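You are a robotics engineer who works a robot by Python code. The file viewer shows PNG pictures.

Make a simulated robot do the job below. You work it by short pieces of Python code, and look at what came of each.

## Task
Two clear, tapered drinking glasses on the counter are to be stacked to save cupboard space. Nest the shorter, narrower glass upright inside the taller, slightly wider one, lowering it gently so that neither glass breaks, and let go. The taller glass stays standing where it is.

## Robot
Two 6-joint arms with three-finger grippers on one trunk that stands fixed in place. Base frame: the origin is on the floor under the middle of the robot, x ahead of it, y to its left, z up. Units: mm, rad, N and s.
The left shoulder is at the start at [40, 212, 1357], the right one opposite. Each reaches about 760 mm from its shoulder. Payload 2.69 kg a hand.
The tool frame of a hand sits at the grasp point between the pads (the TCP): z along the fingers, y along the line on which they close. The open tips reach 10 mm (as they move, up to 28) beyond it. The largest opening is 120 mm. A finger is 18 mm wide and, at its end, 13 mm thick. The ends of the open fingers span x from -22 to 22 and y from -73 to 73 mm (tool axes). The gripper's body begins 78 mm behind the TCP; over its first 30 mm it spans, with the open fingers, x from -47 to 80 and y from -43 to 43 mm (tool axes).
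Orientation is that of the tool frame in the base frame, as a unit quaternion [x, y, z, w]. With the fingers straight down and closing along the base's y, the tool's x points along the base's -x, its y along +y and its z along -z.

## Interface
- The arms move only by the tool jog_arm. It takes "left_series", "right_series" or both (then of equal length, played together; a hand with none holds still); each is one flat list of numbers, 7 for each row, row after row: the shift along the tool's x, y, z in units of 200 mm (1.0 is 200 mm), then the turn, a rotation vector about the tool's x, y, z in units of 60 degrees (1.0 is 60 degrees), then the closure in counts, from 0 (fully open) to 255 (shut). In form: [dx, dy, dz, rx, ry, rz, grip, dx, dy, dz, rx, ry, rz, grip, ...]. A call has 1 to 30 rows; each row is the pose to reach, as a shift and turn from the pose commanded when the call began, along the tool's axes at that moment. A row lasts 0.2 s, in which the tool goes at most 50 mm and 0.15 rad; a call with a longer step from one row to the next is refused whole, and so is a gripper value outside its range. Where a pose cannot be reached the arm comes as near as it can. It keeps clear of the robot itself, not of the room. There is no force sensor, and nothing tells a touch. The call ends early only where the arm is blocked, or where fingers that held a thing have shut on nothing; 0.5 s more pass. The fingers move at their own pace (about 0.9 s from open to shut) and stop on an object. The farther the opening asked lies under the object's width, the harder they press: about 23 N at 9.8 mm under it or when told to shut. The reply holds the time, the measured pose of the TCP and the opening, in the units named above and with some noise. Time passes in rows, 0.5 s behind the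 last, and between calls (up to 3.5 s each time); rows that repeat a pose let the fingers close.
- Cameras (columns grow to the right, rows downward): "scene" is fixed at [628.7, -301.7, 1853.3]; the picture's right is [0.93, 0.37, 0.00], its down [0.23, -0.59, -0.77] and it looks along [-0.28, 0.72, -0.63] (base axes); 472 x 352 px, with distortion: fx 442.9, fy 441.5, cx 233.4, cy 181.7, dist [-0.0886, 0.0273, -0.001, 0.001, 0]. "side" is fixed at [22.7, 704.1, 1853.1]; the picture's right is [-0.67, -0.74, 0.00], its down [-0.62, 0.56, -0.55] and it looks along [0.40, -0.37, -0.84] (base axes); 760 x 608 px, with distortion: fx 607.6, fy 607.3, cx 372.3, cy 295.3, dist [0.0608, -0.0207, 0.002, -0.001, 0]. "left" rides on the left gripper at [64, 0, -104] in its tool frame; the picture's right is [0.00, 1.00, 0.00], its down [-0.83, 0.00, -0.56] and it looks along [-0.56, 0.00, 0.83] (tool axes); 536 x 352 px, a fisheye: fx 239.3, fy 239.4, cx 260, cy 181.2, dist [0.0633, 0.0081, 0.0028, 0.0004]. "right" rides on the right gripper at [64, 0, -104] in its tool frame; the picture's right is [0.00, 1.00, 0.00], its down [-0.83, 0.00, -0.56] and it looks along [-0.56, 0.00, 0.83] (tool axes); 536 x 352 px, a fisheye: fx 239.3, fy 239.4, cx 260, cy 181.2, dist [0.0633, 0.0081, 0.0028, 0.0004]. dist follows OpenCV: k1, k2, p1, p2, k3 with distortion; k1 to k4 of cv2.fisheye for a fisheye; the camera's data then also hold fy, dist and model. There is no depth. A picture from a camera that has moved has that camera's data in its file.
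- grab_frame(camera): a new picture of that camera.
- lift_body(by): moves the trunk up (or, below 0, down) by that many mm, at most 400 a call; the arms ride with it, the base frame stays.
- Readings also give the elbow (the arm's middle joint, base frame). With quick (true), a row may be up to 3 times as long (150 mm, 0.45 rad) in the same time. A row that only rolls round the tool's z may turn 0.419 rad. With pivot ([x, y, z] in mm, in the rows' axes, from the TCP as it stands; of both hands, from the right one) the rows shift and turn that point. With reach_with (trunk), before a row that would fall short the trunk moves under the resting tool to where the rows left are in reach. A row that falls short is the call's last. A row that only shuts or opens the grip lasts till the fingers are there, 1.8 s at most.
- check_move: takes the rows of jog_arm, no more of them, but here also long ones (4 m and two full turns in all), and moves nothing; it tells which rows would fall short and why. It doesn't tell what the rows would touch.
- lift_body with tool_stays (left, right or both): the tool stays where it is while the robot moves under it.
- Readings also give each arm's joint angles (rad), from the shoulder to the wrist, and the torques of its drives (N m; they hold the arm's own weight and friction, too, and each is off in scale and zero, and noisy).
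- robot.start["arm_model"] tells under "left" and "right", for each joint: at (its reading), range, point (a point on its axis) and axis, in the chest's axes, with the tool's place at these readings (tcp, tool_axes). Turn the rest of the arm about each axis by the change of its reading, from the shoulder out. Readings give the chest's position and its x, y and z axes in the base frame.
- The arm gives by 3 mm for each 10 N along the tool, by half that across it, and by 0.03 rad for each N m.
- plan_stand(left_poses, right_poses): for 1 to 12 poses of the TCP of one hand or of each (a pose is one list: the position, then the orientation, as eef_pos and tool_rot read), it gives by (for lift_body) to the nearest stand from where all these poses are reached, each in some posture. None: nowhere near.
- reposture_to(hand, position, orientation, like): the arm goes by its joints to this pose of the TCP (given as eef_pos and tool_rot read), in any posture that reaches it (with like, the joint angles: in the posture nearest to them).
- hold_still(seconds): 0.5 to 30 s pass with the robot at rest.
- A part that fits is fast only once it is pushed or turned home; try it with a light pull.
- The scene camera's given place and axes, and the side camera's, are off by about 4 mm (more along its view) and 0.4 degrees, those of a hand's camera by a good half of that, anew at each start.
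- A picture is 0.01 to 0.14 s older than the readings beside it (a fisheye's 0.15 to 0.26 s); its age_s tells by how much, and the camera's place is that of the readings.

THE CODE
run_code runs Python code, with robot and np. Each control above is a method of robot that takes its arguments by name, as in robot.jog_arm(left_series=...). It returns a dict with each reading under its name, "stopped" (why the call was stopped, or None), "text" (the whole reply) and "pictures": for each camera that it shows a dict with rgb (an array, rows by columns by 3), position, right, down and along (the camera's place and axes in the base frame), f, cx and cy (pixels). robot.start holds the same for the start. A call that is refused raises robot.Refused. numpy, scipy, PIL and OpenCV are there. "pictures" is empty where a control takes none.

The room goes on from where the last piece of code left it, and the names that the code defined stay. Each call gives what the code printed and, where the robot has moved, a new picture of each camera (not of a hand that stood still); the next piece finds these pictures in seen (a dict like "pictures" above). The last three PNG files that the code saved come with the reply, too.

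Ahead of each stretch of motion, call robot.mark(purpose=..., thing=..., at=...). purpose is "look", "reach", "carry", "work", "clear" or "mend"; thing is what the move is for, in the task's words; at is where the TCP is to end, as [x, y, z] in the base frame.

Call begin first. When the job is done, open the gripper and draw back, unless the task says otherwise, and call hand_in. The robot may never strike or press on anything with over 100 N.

Request:
begin()

```text
The code runs in /workdir/runs/start0.
clock: 0.0
left_eef_pos: [315.1, 385.9, 1280.6]
left_tool_rot: [0.001, 1.0, -0.002, 0.002]
left_width: 119.8
left_joint angles: [-0.082, 2.334, 0.0, 1.909, 2.286, -1.257, 0.255]
left_joint torques: [7.8, 7.34, 0.95, -1.53, -0.1, -0.05, 0.05]
left_elbow: [86.4, 423.0, 1559.0]
right_eef_pos: [551.9, -211.4, 1137.6]
right_tool_rot: [-0.001, 1.0, -0.001, 0.0]
right_width: 120.0
right_joint angles: [1.213, 0.0, 0.0, 0.796, 0.0, -2.011, 0.0]
right_joint torques: [16.83, -2.57, -0.02, 4.77, -0.06, -0.01, -0.01]
right_elbow: [325.1, -211.4, 1279.6]
trunk travel left (down, up): [-484.0, 14.0]
chest position: [0.7, 0.4, 1357.0]
chest axes: [[1.0, 0.0, -0.0002], [0.0, 1.0, -0.0002], [0.0002, 0.0002, 1.0]]
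at 0 s; pictures: scene, right, left, side
```

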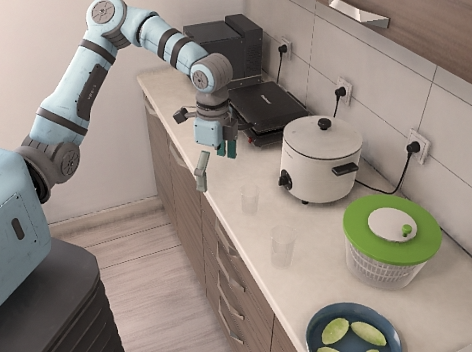

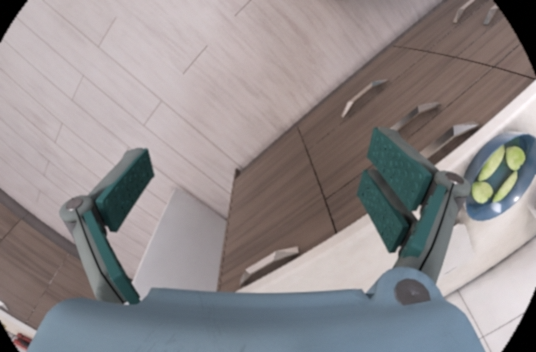

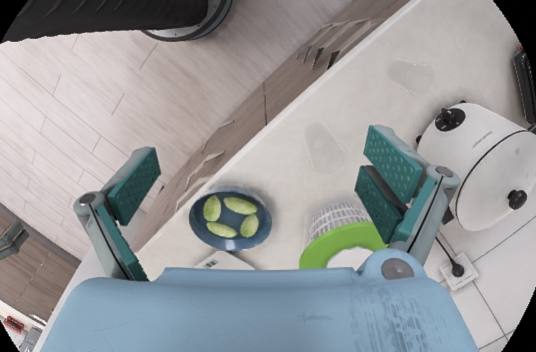

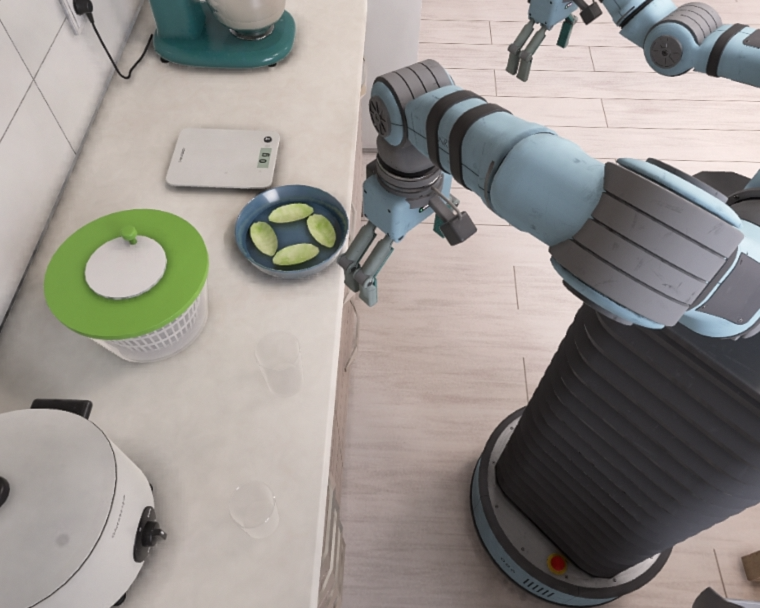

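```python
import cv2, pickle
from PIL import Image
S=robot.start
print(S.keys())
print(S['arm_model'])
P=S['pictures']
for k,v in P.items():
    print(k,{a:b for a,b in v.items() if a!='rgb'})
def crop(im,x0,y0,x1,y1,s,name,enh=True):
    c=np.asarray(im)[y0:y1,x0:x1].astype(np.float32)
    if enh:
        lo,hi=np.percentile(c,1),np.percentile(c,99.8)
        c=np.clip((c-lo)/(hi-lo),0,1)*255
    c=cv2.resize(c,None,fx=s,fy=s,interpolation=cv2.INTER_CUBIC)
    c=np.clip(c,0,255).astype(np.uint8)
    if name: Image.fromarray(c).save(name)
    return c
crop(P['side']['rgb'],215,315,320,555,5,'a.png')
crop(P['scene']['rgb'],230,175,310,280,9,'b.png')
crop(P['left']['rgb'],290,45,450,185,6,'c.png')
```

```text
dict_keys(['stopped', 'text', 'clock', 'left_eef_pos', 'left_tool_rot', 'left_width', 'left_joint angles', 'left_joint torques', 'left_elbow', 'right_eef_pos', 'right_tool_rot', 'right_width', 'right_joint angles', 'right_joint torques', 'right_elbow', 'trunk travel left (down, up)', 'chest position', 'chest axes', 'pictures', 'arm_model'])
{'left': {'at': [-0.08273, 2.33385, 0.0, 1.90869, 2.28586, -1.25699, 0.25412], 'range': [[-1.15192, 2.96706], [-0.40143, 2.56563], [0.0, 0.0], [0.03491, 2.51327], [-2.86234, 2.86234], [-2.00713, 2.00713], [-3.00197, 3.00197]], 'point': [[39.8, 147.2, 0.1], [39.8, 211.9, 0.1], [44.8, 275.4, 60.7], [84.1, 423.7, 199.8], [165.2, 424.3, 193.6], [314.8, 385.4, 143.9], [314.9, 385.2, 88.9]], 'axis': [[0.0, -1.0, -0.0002], [0.9966, 0.0, -0.0825], [0.0, 0.0, 0.0], [-0.0596, 0.6912, -0.7202], [-0.9213, 0.2395, 0.3062], [-0.251, -0.968, 0.0021], [-0.002, 0.0027, 1.0]], 'slides': [False, False, False, False, False, False, False], 'tcp': [315.3, 384.8, -76.5], 'tool_axes': [[-1.0, -0.0004, -0.002], [-0.0004, 1.0, -0.0027], [0.002, -0.0027, -1.0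]]}, 'right': {'at': [1.21335, 0.0, 0.0, 0.79604, 0.0, -2.0101, 0.0], 'range': [[-1.15192, 2.96706], [-0.40143, 2.56563], [0.0, 0.0], [0.03491, 2.51327], [-2.86234, 2.86234], [-2.00713, 2.00713], [-3.00197, 3.00197]], 'point': [[39.8, -147.6, 0.1], [39.8, -212.3, 0.1], [122.1, -212.3, -30.7], [324.1, -212.3, -76.5], [405.0, -212.3, -69.1], [552.1, -212.3, -0.1], [552.1, -212.3, -55.1]], 'axis': [[0.0, -1.0, -0.0002], [-0.3497, 0.0001, -0.9369], [0.0, 0.0, 0.0], [0.0, -1.0, -0.0002], [0.9053, -0.0001, 0.4249], [0.0, -1.0, -0.0001], [-0.0004, 0.0001, -1.0]], 'slides': [False, False, False, False, False, False, False], 'tcp': [552.0, -212.2, -220.5], 'tool_axes': [[-1.0, 0.0001, 0.0004], [0.0001, 1.0, 0.0001], [-0.0004, 0.0001, -1.0]]}}
scene {'position': array([ 628.7, -301.7, 1853.3]), 'right': array([0.9307, 0.3658, 0.    ]), 'down': array([ 0.2317, -0.5895, -0.7738]), 'along': array([-0.2831,  0.7202, -0.6334]), 'f': 442.9, 'cx': 233.4, 'cy': 181.7, 'fy': 441.5, 'dist': array([-0.0886,  0.0273, -0.001 ,  0.001 ,  0.    ]), 'model': 'radial', 'age_s': 0.072}
right {'position': array([ 488.8, -212.9, 1240.6]), 'right': array([-0.0058,  1.    , -0.0017]), 'down': array([0.8316, 0.0058, 0.5554]), 'along': array([ 0.5554,  0.0019, -0.8316]), 'f': 239.3, 'cx': 260.0, 'cy': 181.2, 'fy': 239.4, 'dist': array([0.0633, 0.0081, 0.0028, 0.0004]), 'model': 'fisheye', 'age_s': 0.176}
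left {'position': array([ 251.9,  386.1, 1383.8]), 'right': array([ 0.0033,  1.    , -0.0019]), 'down': array([ 0.8305, -0.0017,  0.557 ]), 'along': array([ 0.557 , -0.0033, -0.8305]), 'f': 239.3, 'cx': 260.0, 'cy': 181.2, 'fy': 239.4, 'dist': array([0.0633, 0.0081, 0.0028, 0.0004]), 'model': 'fisheye', 'age_s': 0.215}
side {'position': array([  22.7,  704.1, 1853.1]), 'right': array([-0.6749, -0.7379,  0.    ]), 'down': array([-0.6176,  0.5649, -0.5472]), 'along': array([ 0.4037, -0.3693, -0.837 ]), 'f': 607.6, 'cx': 372.3, 'cy': 295.3, 'fy': 607.3, 'dist': array([ 0.0608, -0.0207,  0.002 , -0.001 ,  0.    ]), 'model': 'radial', 'age_s': 0.079}
at 0 s; pictures: a.png, b.png, c.png
```

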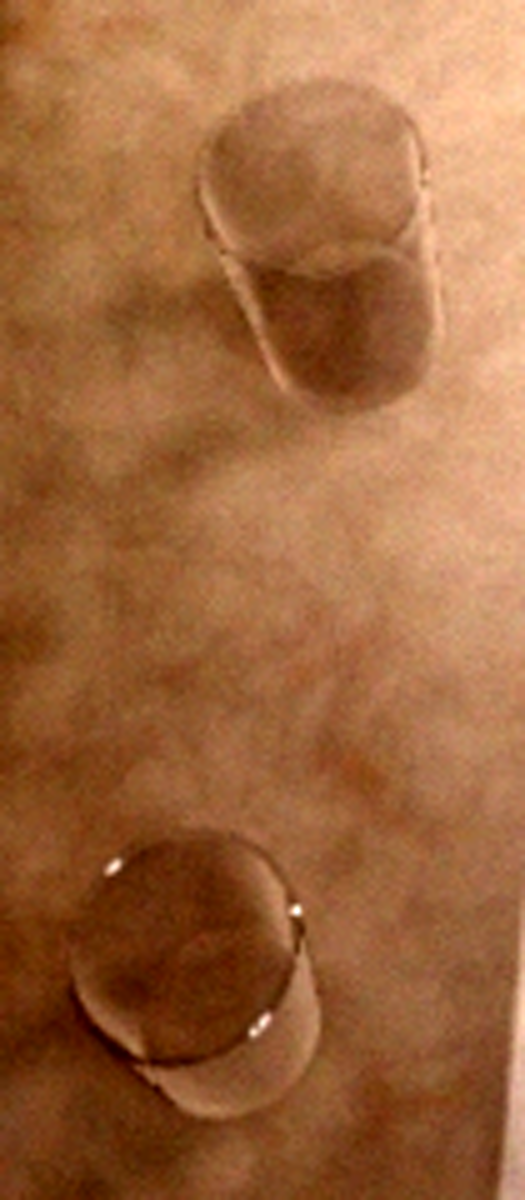

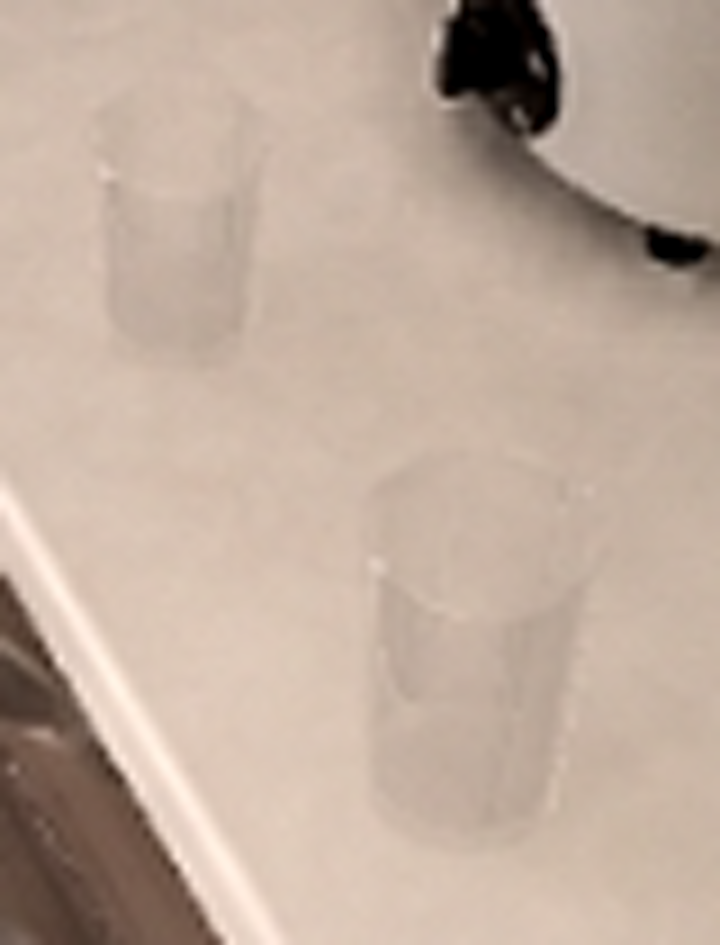

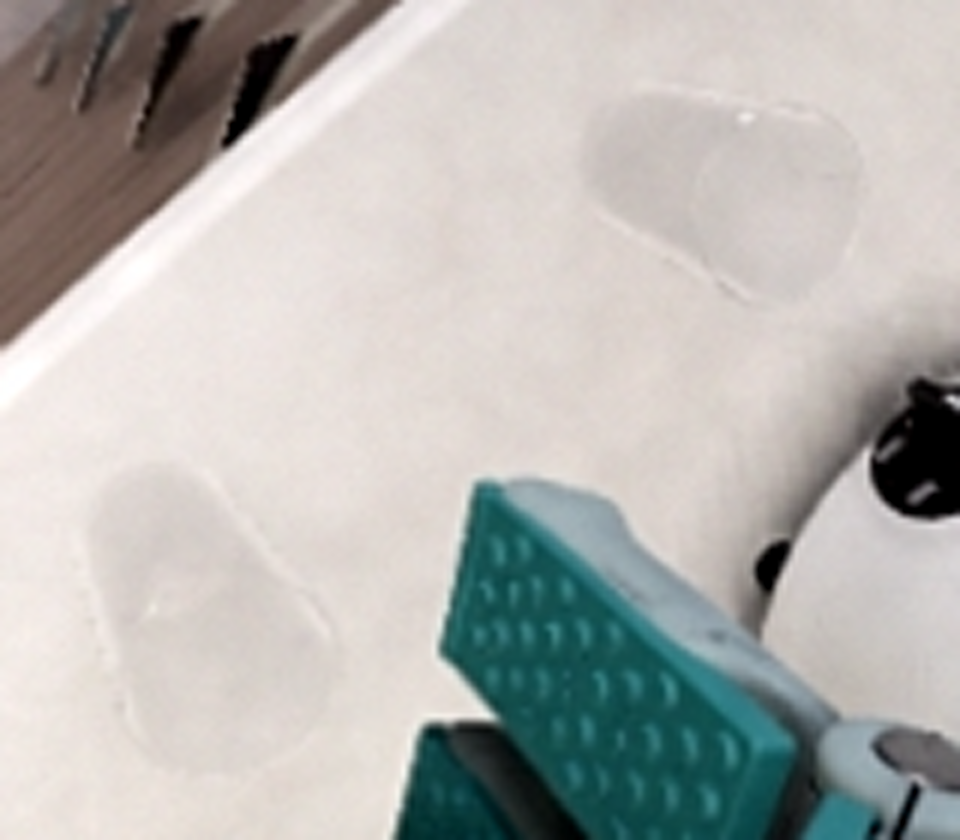

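```python
def grab(cam,n=10):
    ims=[];ps=[]
    for i in range(n):
        r=robot.grab_frame(camera=cam)
        p=r['pictures'][cam]; ims.append(p['rgb'].astype(np.float32)); ps.append(p)
    p=dict(p); p['rgb']=np.mean(ims,0)
    for k in ['position','right','down','along']:
        p[k]=np.mean([q[k] for q in ps],0)
    return p
A={c:grab(c,12) for c in ['scene','side','left']}
print({k:A['left'][k] for k in ['position','right','down','along']})
def crop2(im,x0,y0,x1,y1,s,name=None,sig=10,gain=7):
    g=np.asarray(im).astype(np.float32).mean(2)
    b=cv2.medianBlur(np.clip(g,0,255).astype(np.uint8),51).astype(np.float32)
    b=cv2.GaussianBlur(b,(0,0),5)
    c=((g-b)*gain+140)[y0:y1,x0:x1]
    c=cv2.resize(c,None,fx=s,fy=s,interpolation=cv2.INTER_CUBIC)
    c=np.clip(c,0,255).astype(np.uint8)
    c=np.dstack([c]*3)
    if name: Image.fromarray(c).save(name)
    return c
a=np.hstack([crop2(A['side']['rgb'],240,320,320,410,9),crop2(A['side']['rgb'],215,465,295,555,9)])
Image.fromarray(a).save('a.png')
crop2(A['scene']['rgb'],230,175,310,280,10,'b.png')
crop2(A['left']['rgb'],290,45,450,185,7,'c.png')
```

```text
{'position': array([ 251.9,  386.1, 1383.8]), 'right': array([ 0.0033,  1.    , -0.0019]), 'down': array([ 0.8305, -0.0017,  0.557 ]), 'along': array([ 0.557 , -0.0033, -0.8305])}
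at 0 s; pictures: a.png, b.png, c.png
```

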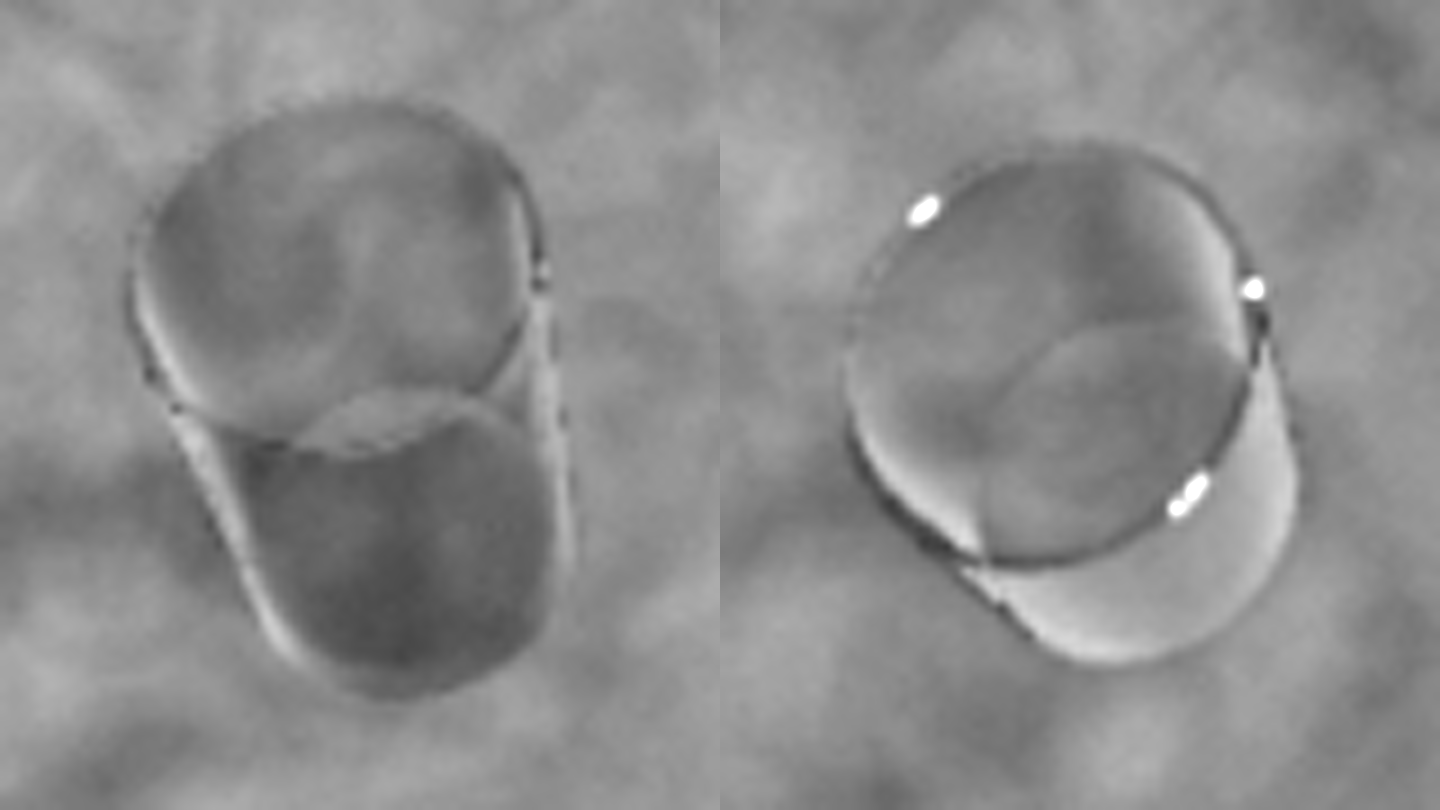

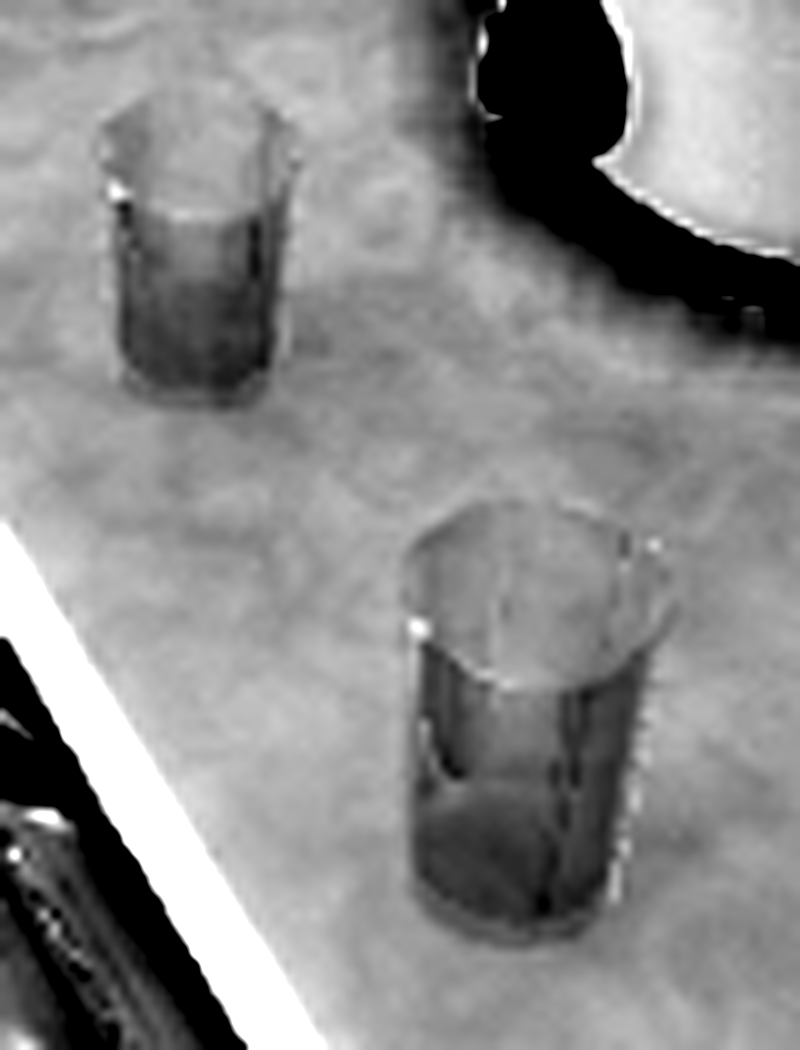

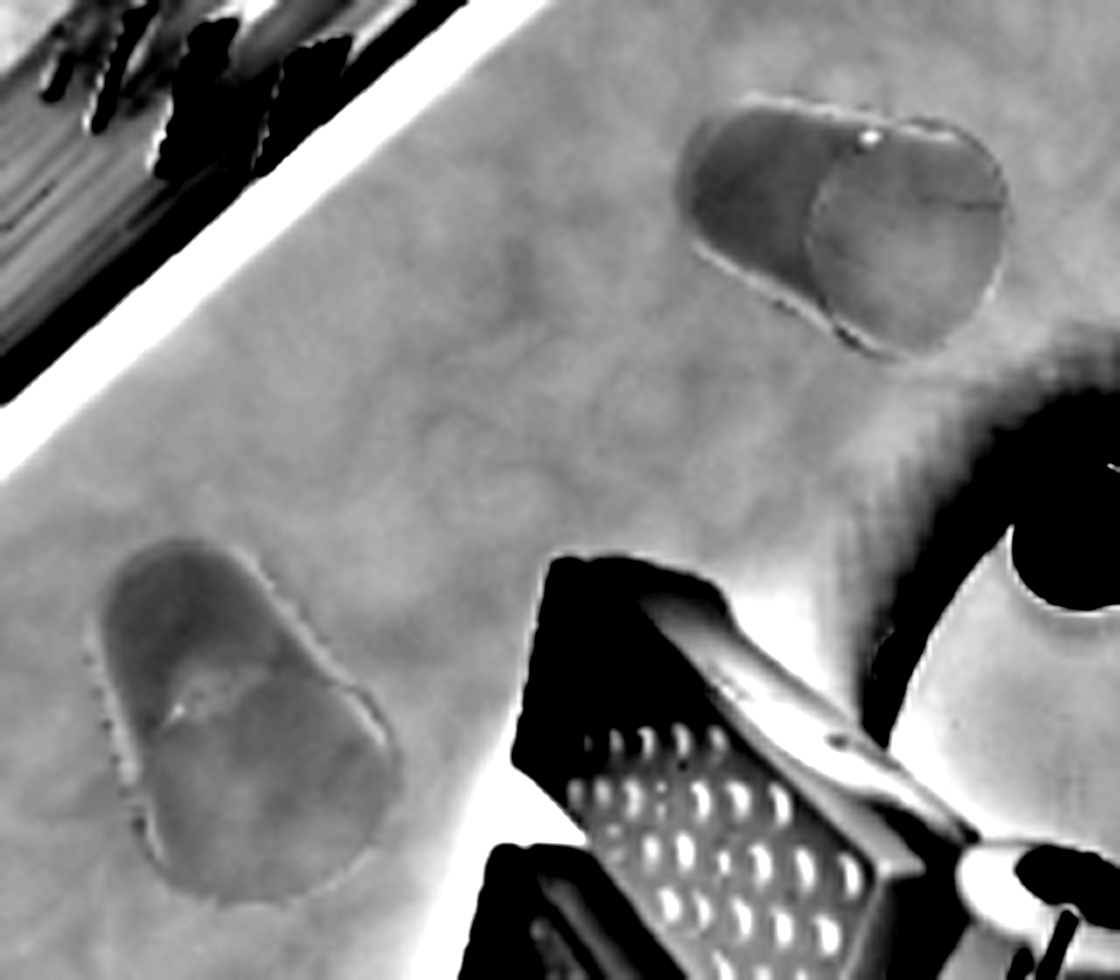

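```python
from scipy.optimize import least_squares
from scipy.spatial.transform import Rotation as Rot
def axes(c):
    M=np.array([c['right'],c['down'],c['along']],float)
    u,s,vt=np.linalg.svd(M); return u@vt
def proj(c,X,d=None):
    X=np.atleast_2d(X).astype(float)
    M=axes(c); p=np.array(c['position'],float)
    if d is not None:
        p=p+M.T@d[:3]; M=Rot.from_rotvec(d[3:]).as_matrix()@M
    q=(X-p)@M.T
    if c['model']=='fisheye':
        r=np.hypot(q[:,0],q[:,1]); th=np.arctan2(r,q[:,2]); k=c['dist']
        td=th*(1+k[0]*th**2+k[1]*th**4+k[2]*th**6+k[3]*th**8)
        x=q[:,0]/r*td; y=q[:,1]/r*td
    else:
        a=q[:,0]/q[:,2]; b=q[:,1]/q[:,2]; k1,k2,p1,p2,k3=c['dist']; r2=a*a+b*b
        f=1+k1*r2+k2*r2**2+k3*r2**3
        x=a*f+2*p1*a*b+p2*(r2+2*a*a); y=b*f+p1*(r2+2*b*b)+2*p2*a*b
    return np.c_[c['f']*x+c['cx'],c['fy']*y+c['cy']]
def ray(c,uv):
    K=np.array([[c['f'],0,c['cx']],[0,c['fy'],c['cy']],[0,0,1.]])
    uv=np.array(uv,float).reshape(-1,1,2)
    if c['model']=='fisheye': n=cv2.fisheye.undistortPoints(uv,K,np.array(c['dist'],float))
    else: n=cv2.undistortPoints(uv,K,np.array(c['dist'],float))
    n=n.reshape(-1,2); d=np.c_[n,np.ones(len(n))]@axes(c)
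    return d/np.linalg.norm(d,axis=1,keepdims=True)
def onz(c,uv,z):
    d=ray(c,uv); p=np.array(c['position']); return p+d*((z-p[2])/d[:,2:3])
def tri(obs):
    Am=np.zeros((3,3));b=np.zeros(3)
    for c,uv in obs:
        d=ray(c,uv)[0]; N=np.eye(3)-np.outer(d,d); Am+=N; b+=N@c['position']
    X=np.linalg.solve(Am,b)
    return X,[np.round(proj(c,X)[0]-uv,1) for c,uv in obs]
def un(pts,x0,y0,s,ox=0):
    p=np.array(pts,float); p[:,0]-=ox
    return (p+.5)/s-.5+[x0,y0]
def circ(x,y,z,r,n=240):
    t=np.linspace(0,2*np.pi,n+1); return np.c_[x+r*np.cos(t),y+r*np.sin(t),np.full(n+1,z)]
def sd(poly,pts):
    pl=poly.astype(np.float32).reshape(-1,1,2)
    a=poly[:-1];b=poly[1:];e=b-a
    out=[]
    for p in pts:
        t=np.clip(((p-a)*e).sum(1)/((e*e).sum(1)+1e-12),0,1)
        d=np.linalg.norm(a+e*t[:,None]-p,axis=1).min()
        out.append(-d if cv2.pointPolygonTest(pl,(float(p[0]),float(p[1])),False)>0 else d)
    return np.array(out)
obs=[
('side','T','rim',un([(128,280),(150,205),(200,155),(270,110),(370,96),(450,115),(510,165),(543,240),(528,330),(485,395),(420,440),(350,457),(280,452),(200,420),(150,370)],240,320,9)),
('side','T','base',un([(320,680),(390,702),(460,693),(520,660),(560,610)],240,320,9)),
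('side','S','rim',un([(843,360),(865,270),(915,200),(990,152),(1080,137),(1160,158),(1230,225),(1268,315),(1248,420),(1195,500),(1120,552),(1040,571),(950,555),(880,505),(850,440)],215,465,9,720)),
('side','S','base',un([(1040,645),(1110,668),(1190,650),(1250,600),(1292,530),(1300,470)],215,465,9,720)),
('scene','T','rim',un([(402,580),(420,535),(470,503),(540,497),(610,515),(665,555),(678,600),(640,655),(590,680),(530,686),(470,672),(420,630)],230,175,10)),
('scene','T','base',un([(420,905),(460,935),(520,949),(575,938),(605,910)],230,175,10)),
('scene','S','rim',un([(97,150),(115,112),(160,85),(215,82),(265,102),(298,145),(280,195),(230,217),(180,219),(120,195)],230,175,10)),
('scene','S','base',un([(122,380),(155,403),(205,411),(250,402),(274,375)],230,175,10)),
('left','T','rim',un([(140,810),(160,865),(200,893),(255,905),(320,890),(370,850),(400,790),(392,730),(355,688),(180,710),(148,750)],290,45,7)),
('left','T','base',un([(100,610),(115,570),(145,545),(185,536),(225,545)],290,45,7)),
('left','S','rim',un([(808,230),(822,180),(865,137),(925,119),(975,142),(1005,190),(1006,255),(980,315),(935,352),(885,358),(840,330),(815,285)],290,45,7)),
('left','S','base',un([(740,101),(700,120),(678,160),(675,200),(690,240)],290,45,7)),
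]
for g in 'TS':
    print(g,tri([(A[c],p.mean(0)) for c,gg,k,p in obs if gg==g and k=='rim']))
cams=['side','scene','left']
def unpack(v):
    G={'T':v[1:6],'S':v[6:11]}
    D={c:v[11+6*i:17+6*i] for i,c in enumerate(cams)}
    return v[0],G,D
def res(v):
    z0,G,D=unpack(v); r=[]
    for c,g,k,p in obs:
        x,y,h,rt,rb=G[g]
        C=circ(x,y,z0+h,rt) if k=='rim' else circ(x,y,z0,rb)
        r+=list(sd(proj(A[c],C,D[c]),p)/0.5)
    for c in cams:
        s=0.6 if c=='left' else 1
        r+=list(D[c][:3]/(np.array([2.5,2.5,4])*s))+list(D[c][3:]/(0.0045*s))
    return np.array(r)
XT=tri([(A[c],p.mean(0)) for c,gg,k,p in obs if gg=='T' and k=='rim'])[0]
XS=tri([(A[c],p.mean(0)) for c,gg,k,p in obs if gg=='S' and k=='rim'])[0]
v0=np.r_[XT[2]-120,XT[:2],120,36,28,XS[:2],100,32,26,np.zeros(18)]
sol=least_squares(res,v0,x_scale=np.r_[np.ones(11),np.tile([1,1,1,.001,.001,.001],3)])
np.set_printoptions(suppress=True,precision=4,linewidth=150)
print(unpack(sol.x),sol.cost,len(sol.fun))
print(np.sqrt(np.diag(np.linalg.inv(sol.jac.T@sol.jac)))[:11])
z0,G,D=unpack(sol.x)
def over(c,cam,x0,y0,s,curves,d=None):
    c=np.ascontiguousarray(c)
    for C,col in curves:
        p=(proj(cam,C,d)-[x0,y0]+.5)*s-.5
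        cv2.polylines(c,[np.round(p*16).astype(np.int32)],False,col,1,cv2.LINE_AA,4)
    return c
cur=[]
for g in 'TS':
    x,y,h,rt,rb=G[g]; cur+=[(circ(x,y,z0+h,rt),(255,0,0)),(circ(x,y,z0,rb),(0,255,0))]
a=np.hstack([over(crop2(A['side']['rgb'],240,320,320,410,9),A['side'],240,320,9,cur,D['side']),over(crop2(A['side']['rgb'],215,465,295,555,9),A['side'],215,465,9,cur,D['side'])])
Image.fromarray(a).save('a.png')
Image.fromarray(over(crop2(A['scene']['rgb'],230,175,310,280,10),A['scene'],230,175,10,cur,D['scene'])).save('b.png')
Image.fromarray(over(crop2(A['left']['rgb'],290,45,450,185,7),A['left'],290,45,7,cur,D['left'])).save('c.png')
```

```text
T (array([ 455.17250523,  508.74868263, 1006.28961038]), [array([ 1.2, -0.8]), array([ 1.2, -0.3]), array([ 0.4, -1.5])])
S (array([299.73336284, 675.65960016, 979.11385194]), [array([2.5, 0.4]), array([1.1, 0. ]), array([ 0.7, -0.2])])
(np.float64(894.4641280117687), {'T': array([454.2336, 509.3752, 111.1582,  35.6423,  30.9126]), 'S': array([299.797 , 675.1873,  85.9761,  32.1699,  27.3214])}, {'side': array([ 0.3101,  2.4475,  2.7545, -0.0009, -0.0008,  0.0013]), 'scene': array([ 0.4519, -0.0348, -1.3182, -0.0002, -0.0012, -0.0015]), 'left': array([-0.2061,  0.5964, -1.0683, -0.0003,  0.0008,  0.0003])}) 20.2628036263987 124
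[3.896  2.1076 1.8045 1.6071 0.2346 0.6832 1.9412 2.1997 1.4531 0.2267 0.5368]
at 0 s; pictures: a.png, b.png, c.png
```

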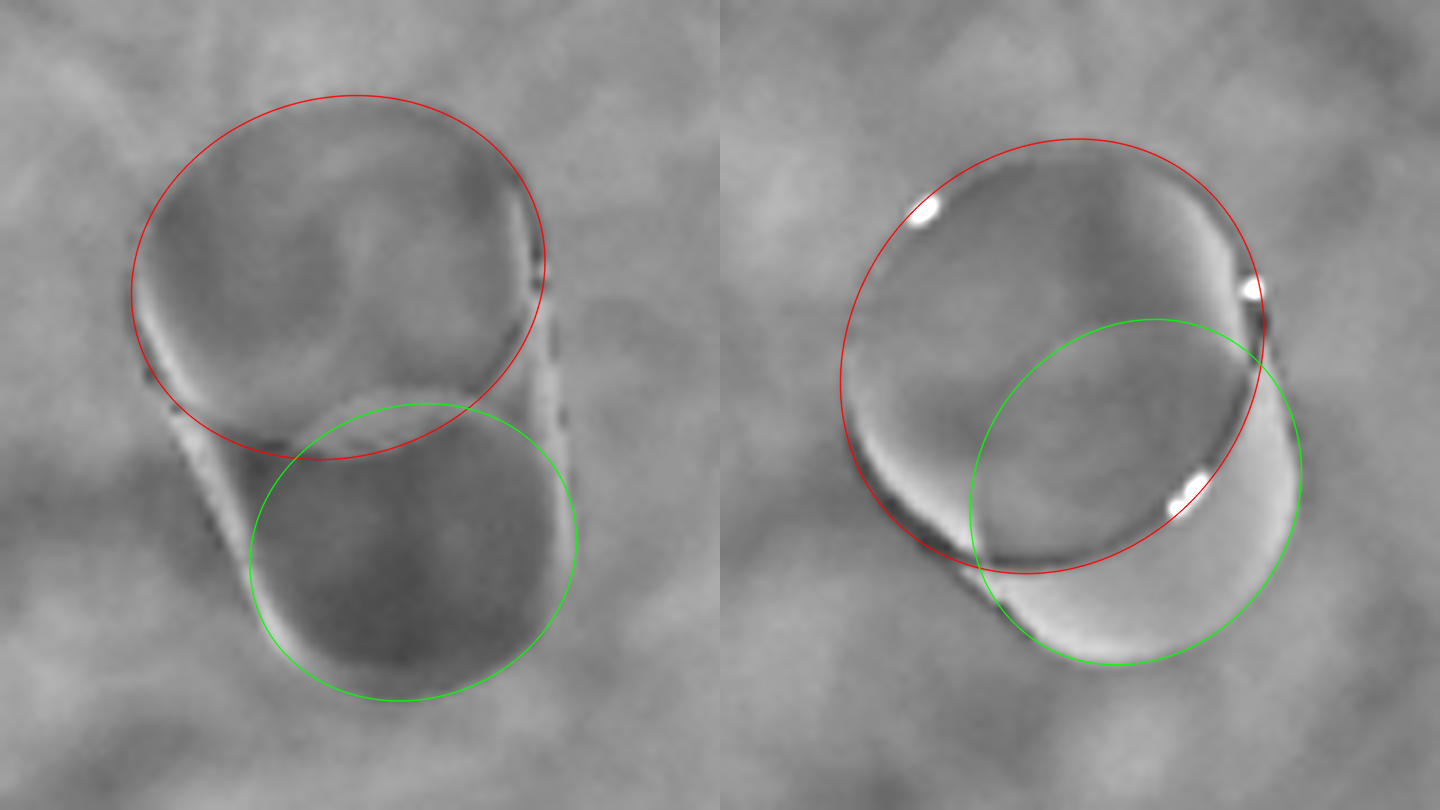

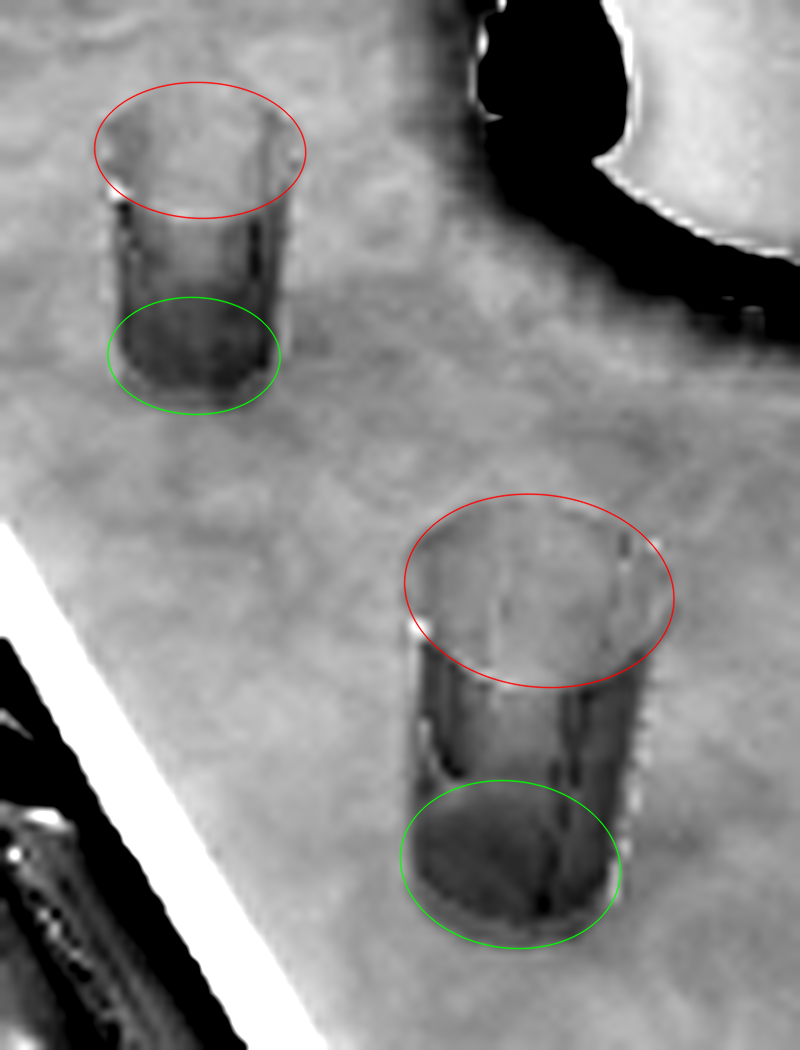

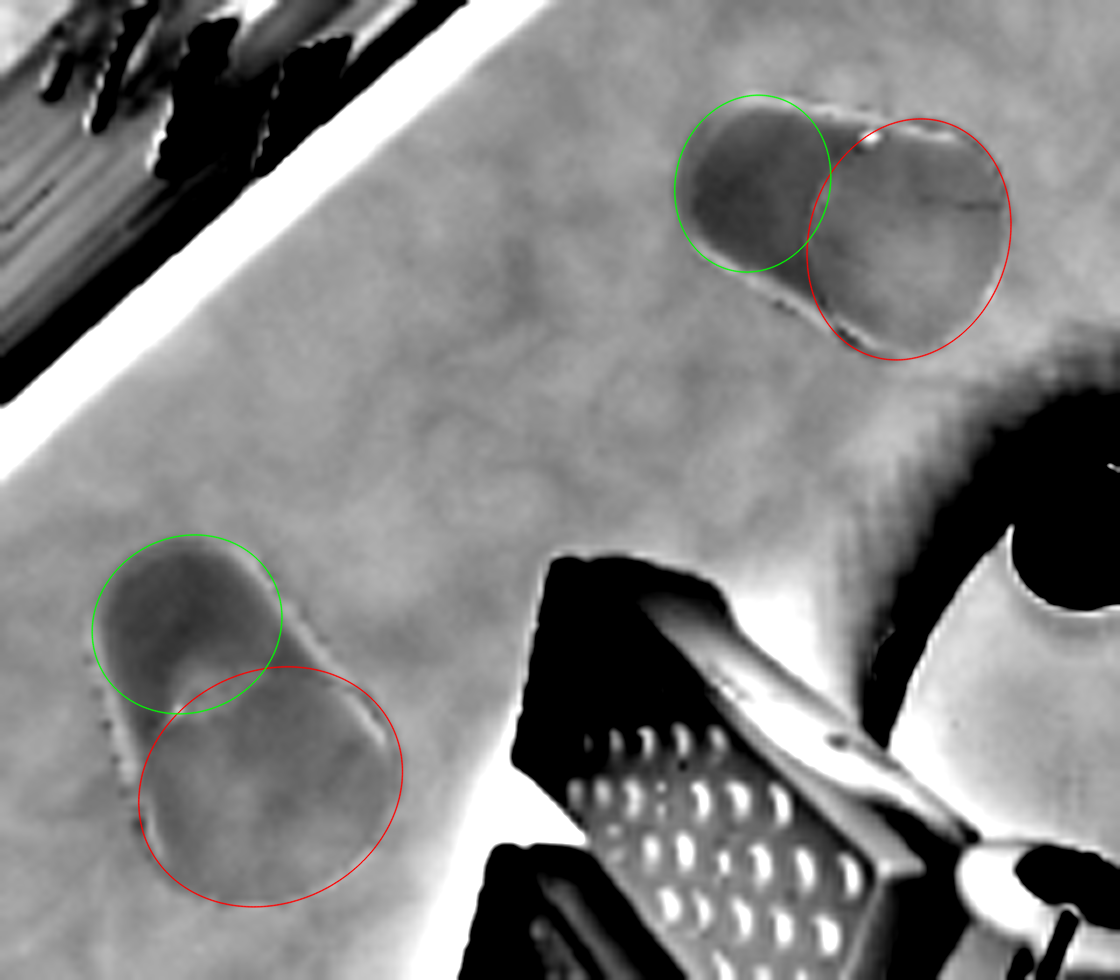

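```python
a=np.hstack([crop(A['side']['rgb'],325,150,485,320,5,None,False),crop(A['side']['rgb'],495,0,605,85,10,None,False)[:850]])
Image.fromarray(a).save('a.png')
crop(A['scene']['rgb'],165,85,255,200,9,'b.png',False)
crop(A['left']['rgb'],50,100,490,310,3,'c.png',False)
```

```text
at 0 s; pictures: a.png, b.png, c.png
```

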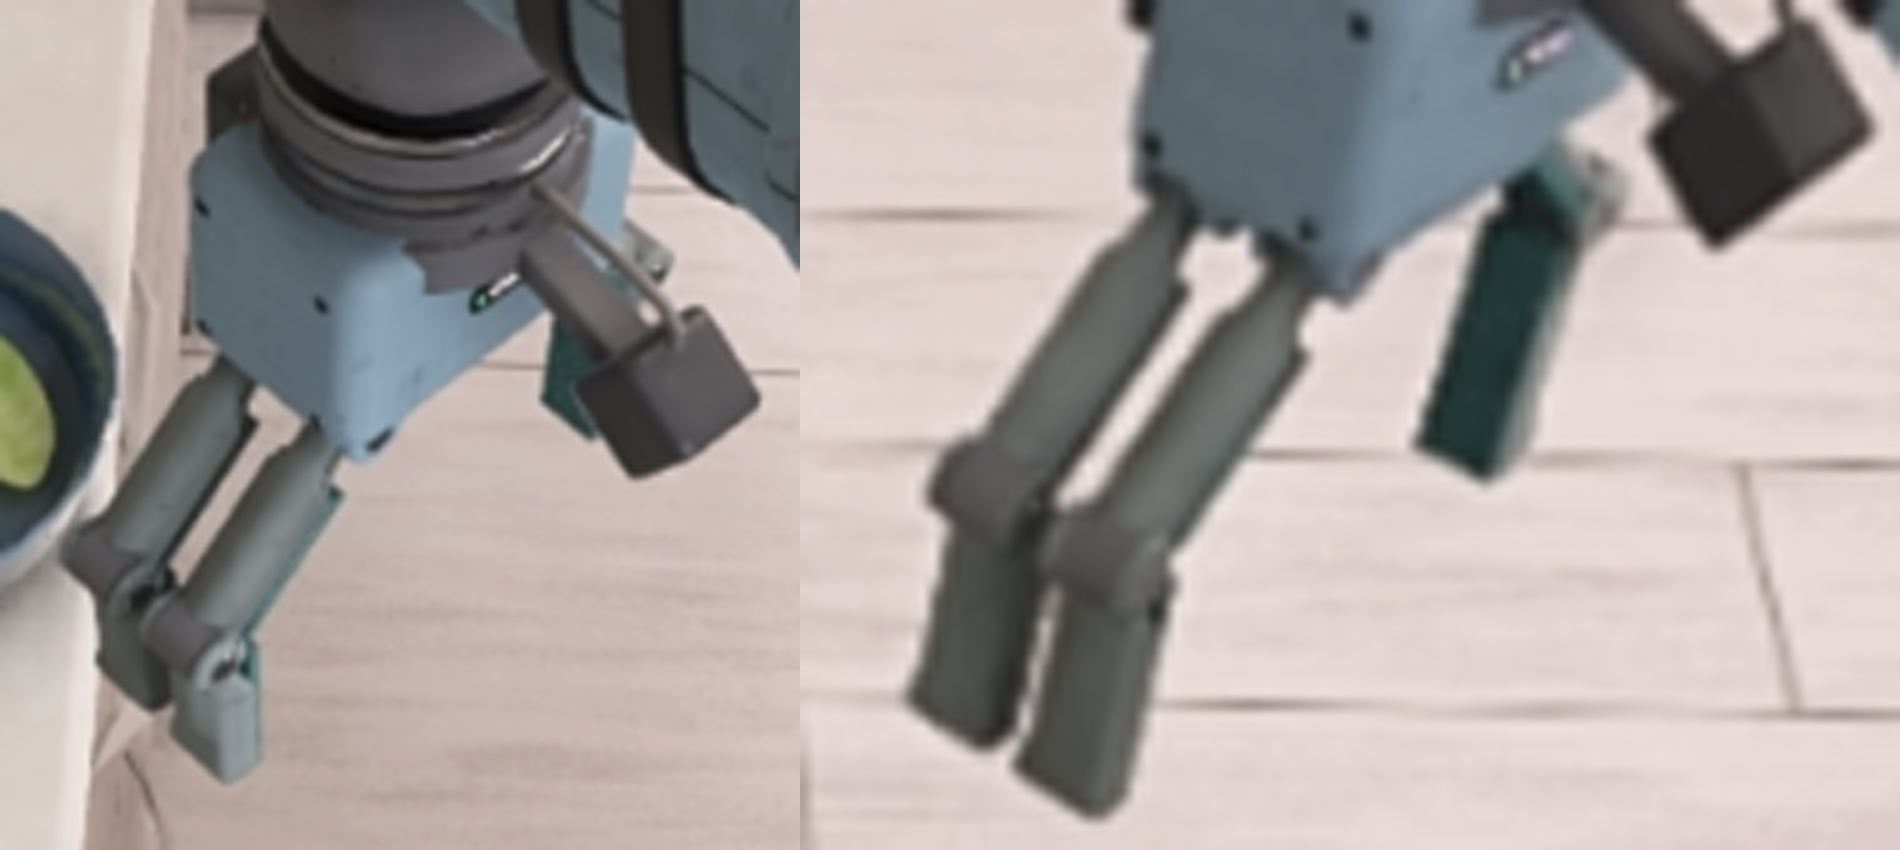

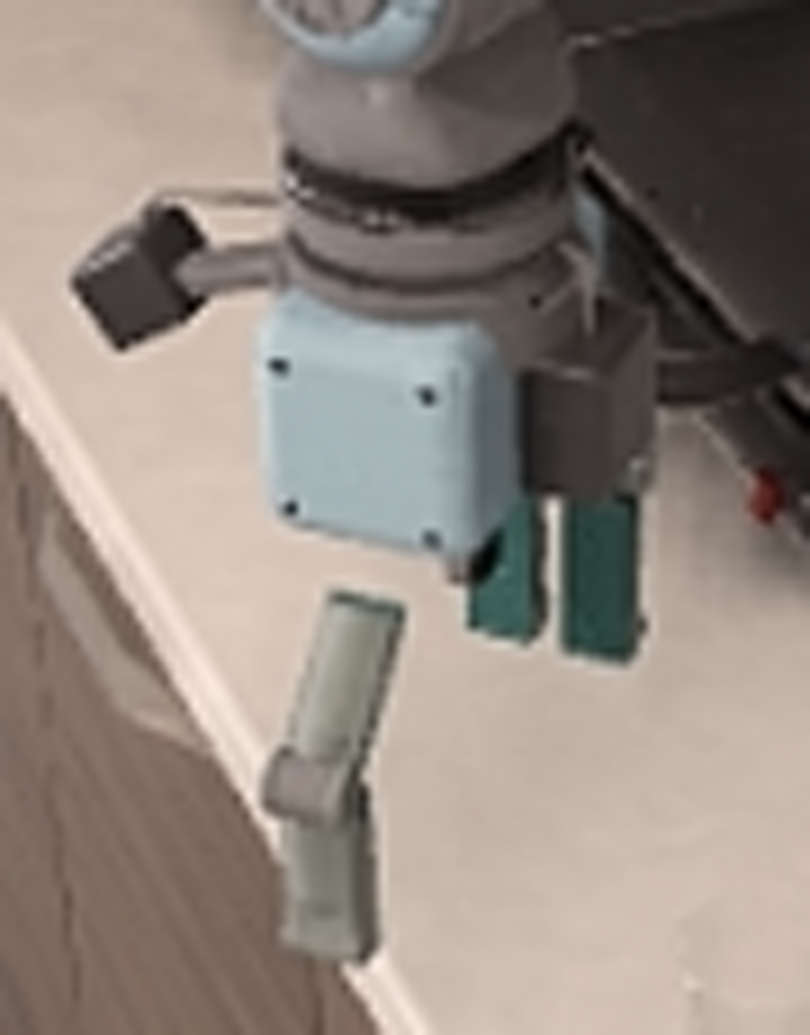

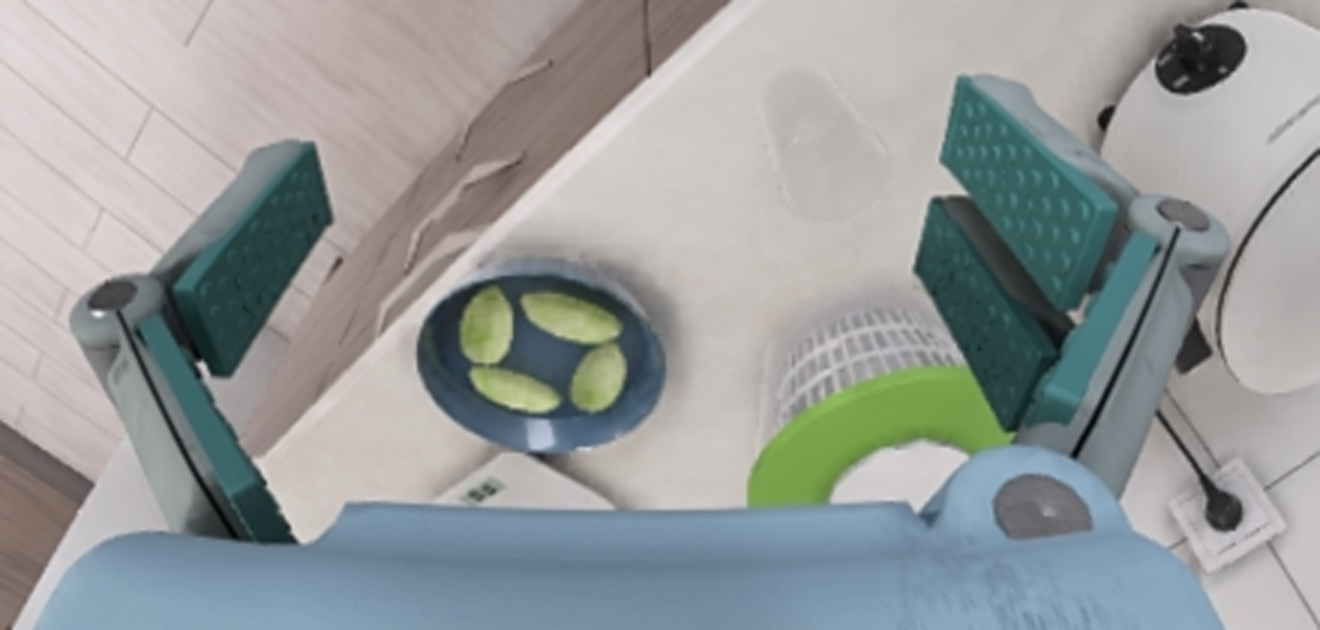

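```python
AM=S['arm_model']['left']
def fk(q,chest=np.array([.7,.4,1357.]),allp=False):
    R=np.eye(3);t=np.zeros(3);pts=[]
    for i in range(7):
        p=np.array(AM['point'][i]);a=np.array(AM['axis'][i])
        pts.append(R@p+t+chest)
        if np.linalg.norm(a)<.5: continue
        Ri=Rot.from_rotvec(a/np.linalg.norm(a)*(q[i]-AM['at'][i])).as_matrix()
        t=t+R@(p-Ri@p); R=R@Ri
    T=np.array(AM['tool_axes']).T
    out=(R@np.array(AM['tcp'])+t+chest,R@T)
    return out+(pts,) if allp else out
rg=np.array(AM['range']); idx=[0,1,3,4,5,6]
def ik(p,Rm,cz,q0):
    def f(v):
        q=np.zeros(7);q[idx]=v
        a,b=fk(q,np.array([.7,.4,cz]))
        return np.r_[a-p,200*Rot.from_matrix(b@Rm.T).as_rotvec()]
    s=least_squares(f,np.clip(np.array(q0)[idx],rg[idx,0]+1e-4,rg[idx,1]-1e-4),bounds=(rg[idx,0],rg[idx,1]))
    q=np.zeros(7);q[idx]=s.x
    return q,np.linalg.norm(s.fun)
Rd=np.diag([-1.,1,-1])
rng=np.random.default_rng(0)
def allik(p,Rm,cz,n=25):
    out=[]
    for i in range(n):
        q,e=ik(np.array(p,float),Rm,cz,rng.uniform(rg[:,0],rg[:,1]))
        if e<.5 and not any(np.abs(q-o).max()<.03 for o in out): out.append(q)
    return out
print(fk(S['left_joint angles']))
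for cz in [1357,1260,1230,1200,1150]:
    for nm,p in [('S',[300,675,985]),('Sh',[300,675,1030]),('Th',[454,509,1110]),('T',[454,509,990])]:
        print(cz,nm,[np.round(q,2).tolist() for q in allik(p,Rd,cz,14) if q[5]<0])
qd=[0,1,0,0]
for ps in [[[300,675,985]+qd],[[300,675,985]+qd,[300,675,1030]+qd,[454,509,1110]+qd,[454,509,990]+qd]]:
    print(robot.plan_stand(left_poses=ps)['text'])
print('spinner knob',tri([(A['side'],np.array([129,232])),(A['scene'],np.array([407,229]))]))
print('cooker knob',tri([(A['side'],np.array([160,536])),(A['scene'],np.array([280,182])),(A['left'],np.array([445,111]))]))
print('cooker top',tri([(A['scene'],np.array([325,122])),(A['left'],np.array([519,198]))]))
```

```text
(array([ 315.9806,  385.1235, 1280.6782]), array([[-1.    , -0.0011,  0.0025],
       [-0.0011,  1.    , -0.0027],
       [-0.0025, -0.0027, -1.    ]]))
1357 S []
1357 Sh []
1357 Th [[1.04, 0.68, 0.0, 0.83, 0.35, -1.95, -0.47]]
1357 T [[0.96, 0.61, 0.0, 0.49, 0.34, -1.55, -0.53]]
1260 S [[1.03, 1.08, 0.0, 0.37, 0.48, -1.65, -0.97]]
1260 Sh [[-1.15, 2.04, 0.0, 0.48, 2.76, -1.3, -0.96], [1.09, 1.1, 0.0, 0.47, 0.43, -1.79, -0.95]]
1260 Th []
1260 T [[1.0, 0.67, 0.0, 0.81, 0.36, -1.89, -0.47]]
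1230 S [[1.05, 1.1, 0.0, 0.45, 0.47, -1.75, -0.95]]
1230 Sh [[1.22, 1.1, 0.0, 0.46, 0.33, -1.85, -0.98], [-1.06, 2.04, 0.0, 0.46, 2.69, -1.38, -0.95]]
1230 Th []
1230 T [[1.06, 0.68, 0.0, 0.83, 0.34, -1.97, -0.47], [-1.15, 2.47, 0.0, 0.84, 2.85, -1.09, -0.49]]
1200 S [[1.15, 1.1, 0.0, 0.47, 0.39, -1.82, -0.96], [-1.11, 2.04, 0.0, 0.47, 2.72, -1.34, -0.96]]
1200 Sh [[1.4, 1.08, 0.0, 0.39, 0.15, -1.88, -1.03], [-1.02, 2.06, 0.0, 0.39, 2.66, -1.48, -0.96]]
1200 Th [[-0.94, 2.52, 0.0, 0.59, 2.79, -1.52, -0.51]]
1200 T [[-1.08, 2.46, 0.0, 0.84, 2.81, -1.15, -0.48]]
1150 S [[-1.03, 2.07, 0.0, 0.36, 2.67, -1.5, -0.97], [1.45, 1.07, 0.0, 0.37, 0.12, -1.87, -1.04]]
1150 Sh []
1150 Th []
1150 T [[-0.98, 2.48, 0.0, 0.79, 2.78, -1.28, -0.47]]
by: None
by: None
spinner knob (array([ 751.628 ,  568.5777, 1076.2552]), [array([1.4, 0.8]), array([ 0.8, -0.5])])
cooker knob (array([364.1586, 792.9724, 939.7456]), [array([1.7, 0.5]), array([ 0.7, -0.2]), array([ 0.2, -0.1])])
cooker top (array([ 462.5387,  898.7365, 1130.5868]), [array([ 0. , -0.3]), array([-0.4, -0.2])])
at 0 s; pictures: scene, side
```

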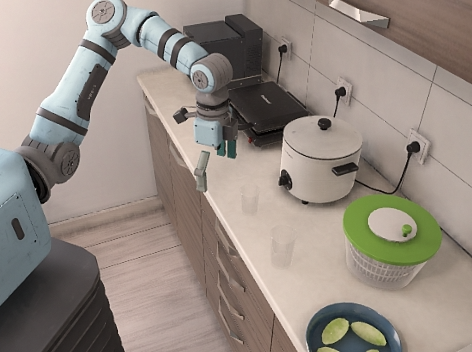

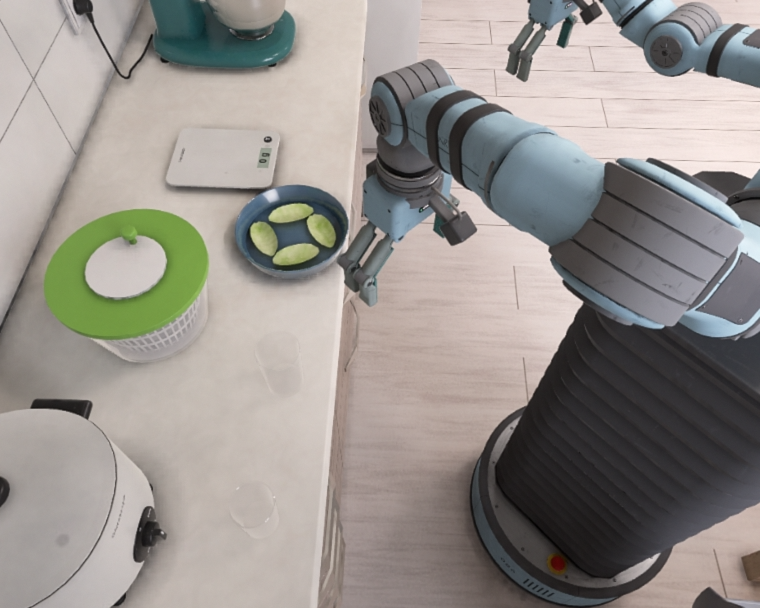

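```python
u=np.array([260,463,0.]);u/=np.linalg.norm(u)
def lean(deg,R0=Rd,u=u):
    # tip the fingers outward along u
    ax=np.cross([0,0,-1.],u)
    return Rot.from_rotvec(ax*np.radians(deg)).as_matrix()@R0
for deg in [0,1,2,3,4,6,8,12]:
    Rm=lean(deg); q=Rot.from_matrix(Rm).as_quat().tolist()
    print(deg,Rm[:,2],robot.plan_stand(left_poses=[[300,675,985]+q])['text'],'|',robot.plan_stand(left_poses=[[300,675,975]+q,[300,675,1030]+q,[454,509,1110]+q,[454,509,985]+q])['text'])
cmdp=np.array(S['left_eef_pos']);cmdR=Rot.from_quat(S['left_tool_rot']).as_matrix()
def row(p,Rm,g,p0=None,R0=None):
    p0=cmdp if p0 is None else p0; R0=cmdR if R0 is None else R0
    return list(R0.T@(np.array(p)-p0)/200)+list(Rot.from_matrix(R0.T@Rm).as_rotvec()/np.radians(60))+[g]
print(robot.check_move(left_series=[float(x) for x in row([300,675,985],Rd,0)])['text'])
for dz in [150,180,200]:
    rows=[]
    for p in [[360,555,1085],[300,675,1030],[300,675,975],[300,675,1020],[380,590,1110],[454,509,1110],[454,509,985]]:
        rows+=row(np.array(p)+[0,0,dz],Rd,0)
    print(dz,robot.check_move(left_series=[float(x) for x in rows])['text'])
```

```text
0 [ 0.  0. -1.] by: None | by: None
1 [ 0.0085  0.0152 -0.9998] by: None | by: None
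2 [ 0.0171  0.0304 -0.9994] by: None | by: None
3 [ 0.0256  0.0456 -0.9986] by: None | by: None
4 [ 0.0342  0.0608 -0.9976] by: None | by: None
6 [ 0.0512  0.0911 -0.9945] by: None | by: None
8 [ 0.0681  0.1213 -0.9903] by: -100.0 | by: -100.0
12 [ 0.1018  0.1813 -0.9781] by: -100.0 | by: -100.0
left hand would fall short: row 1 (row 1: the arm is stretched; short by 22.0 mm and 0.0 rad; the last pose is in reach with the trunk moved by -100.0 mm; with reach_with the robot looks for a place from which the rows are in reach)
150 every row is in reach
180 every row is in reach
200 left hand would fall short: row 2 (row 2: the arm is stretched; short by 4.0 mm and 0.0 rad; another posture of the arm reaches the last pose; with reach_with the robot looks for a place from which the rows are in reach)
at 0 s; pictures: scene, side
```

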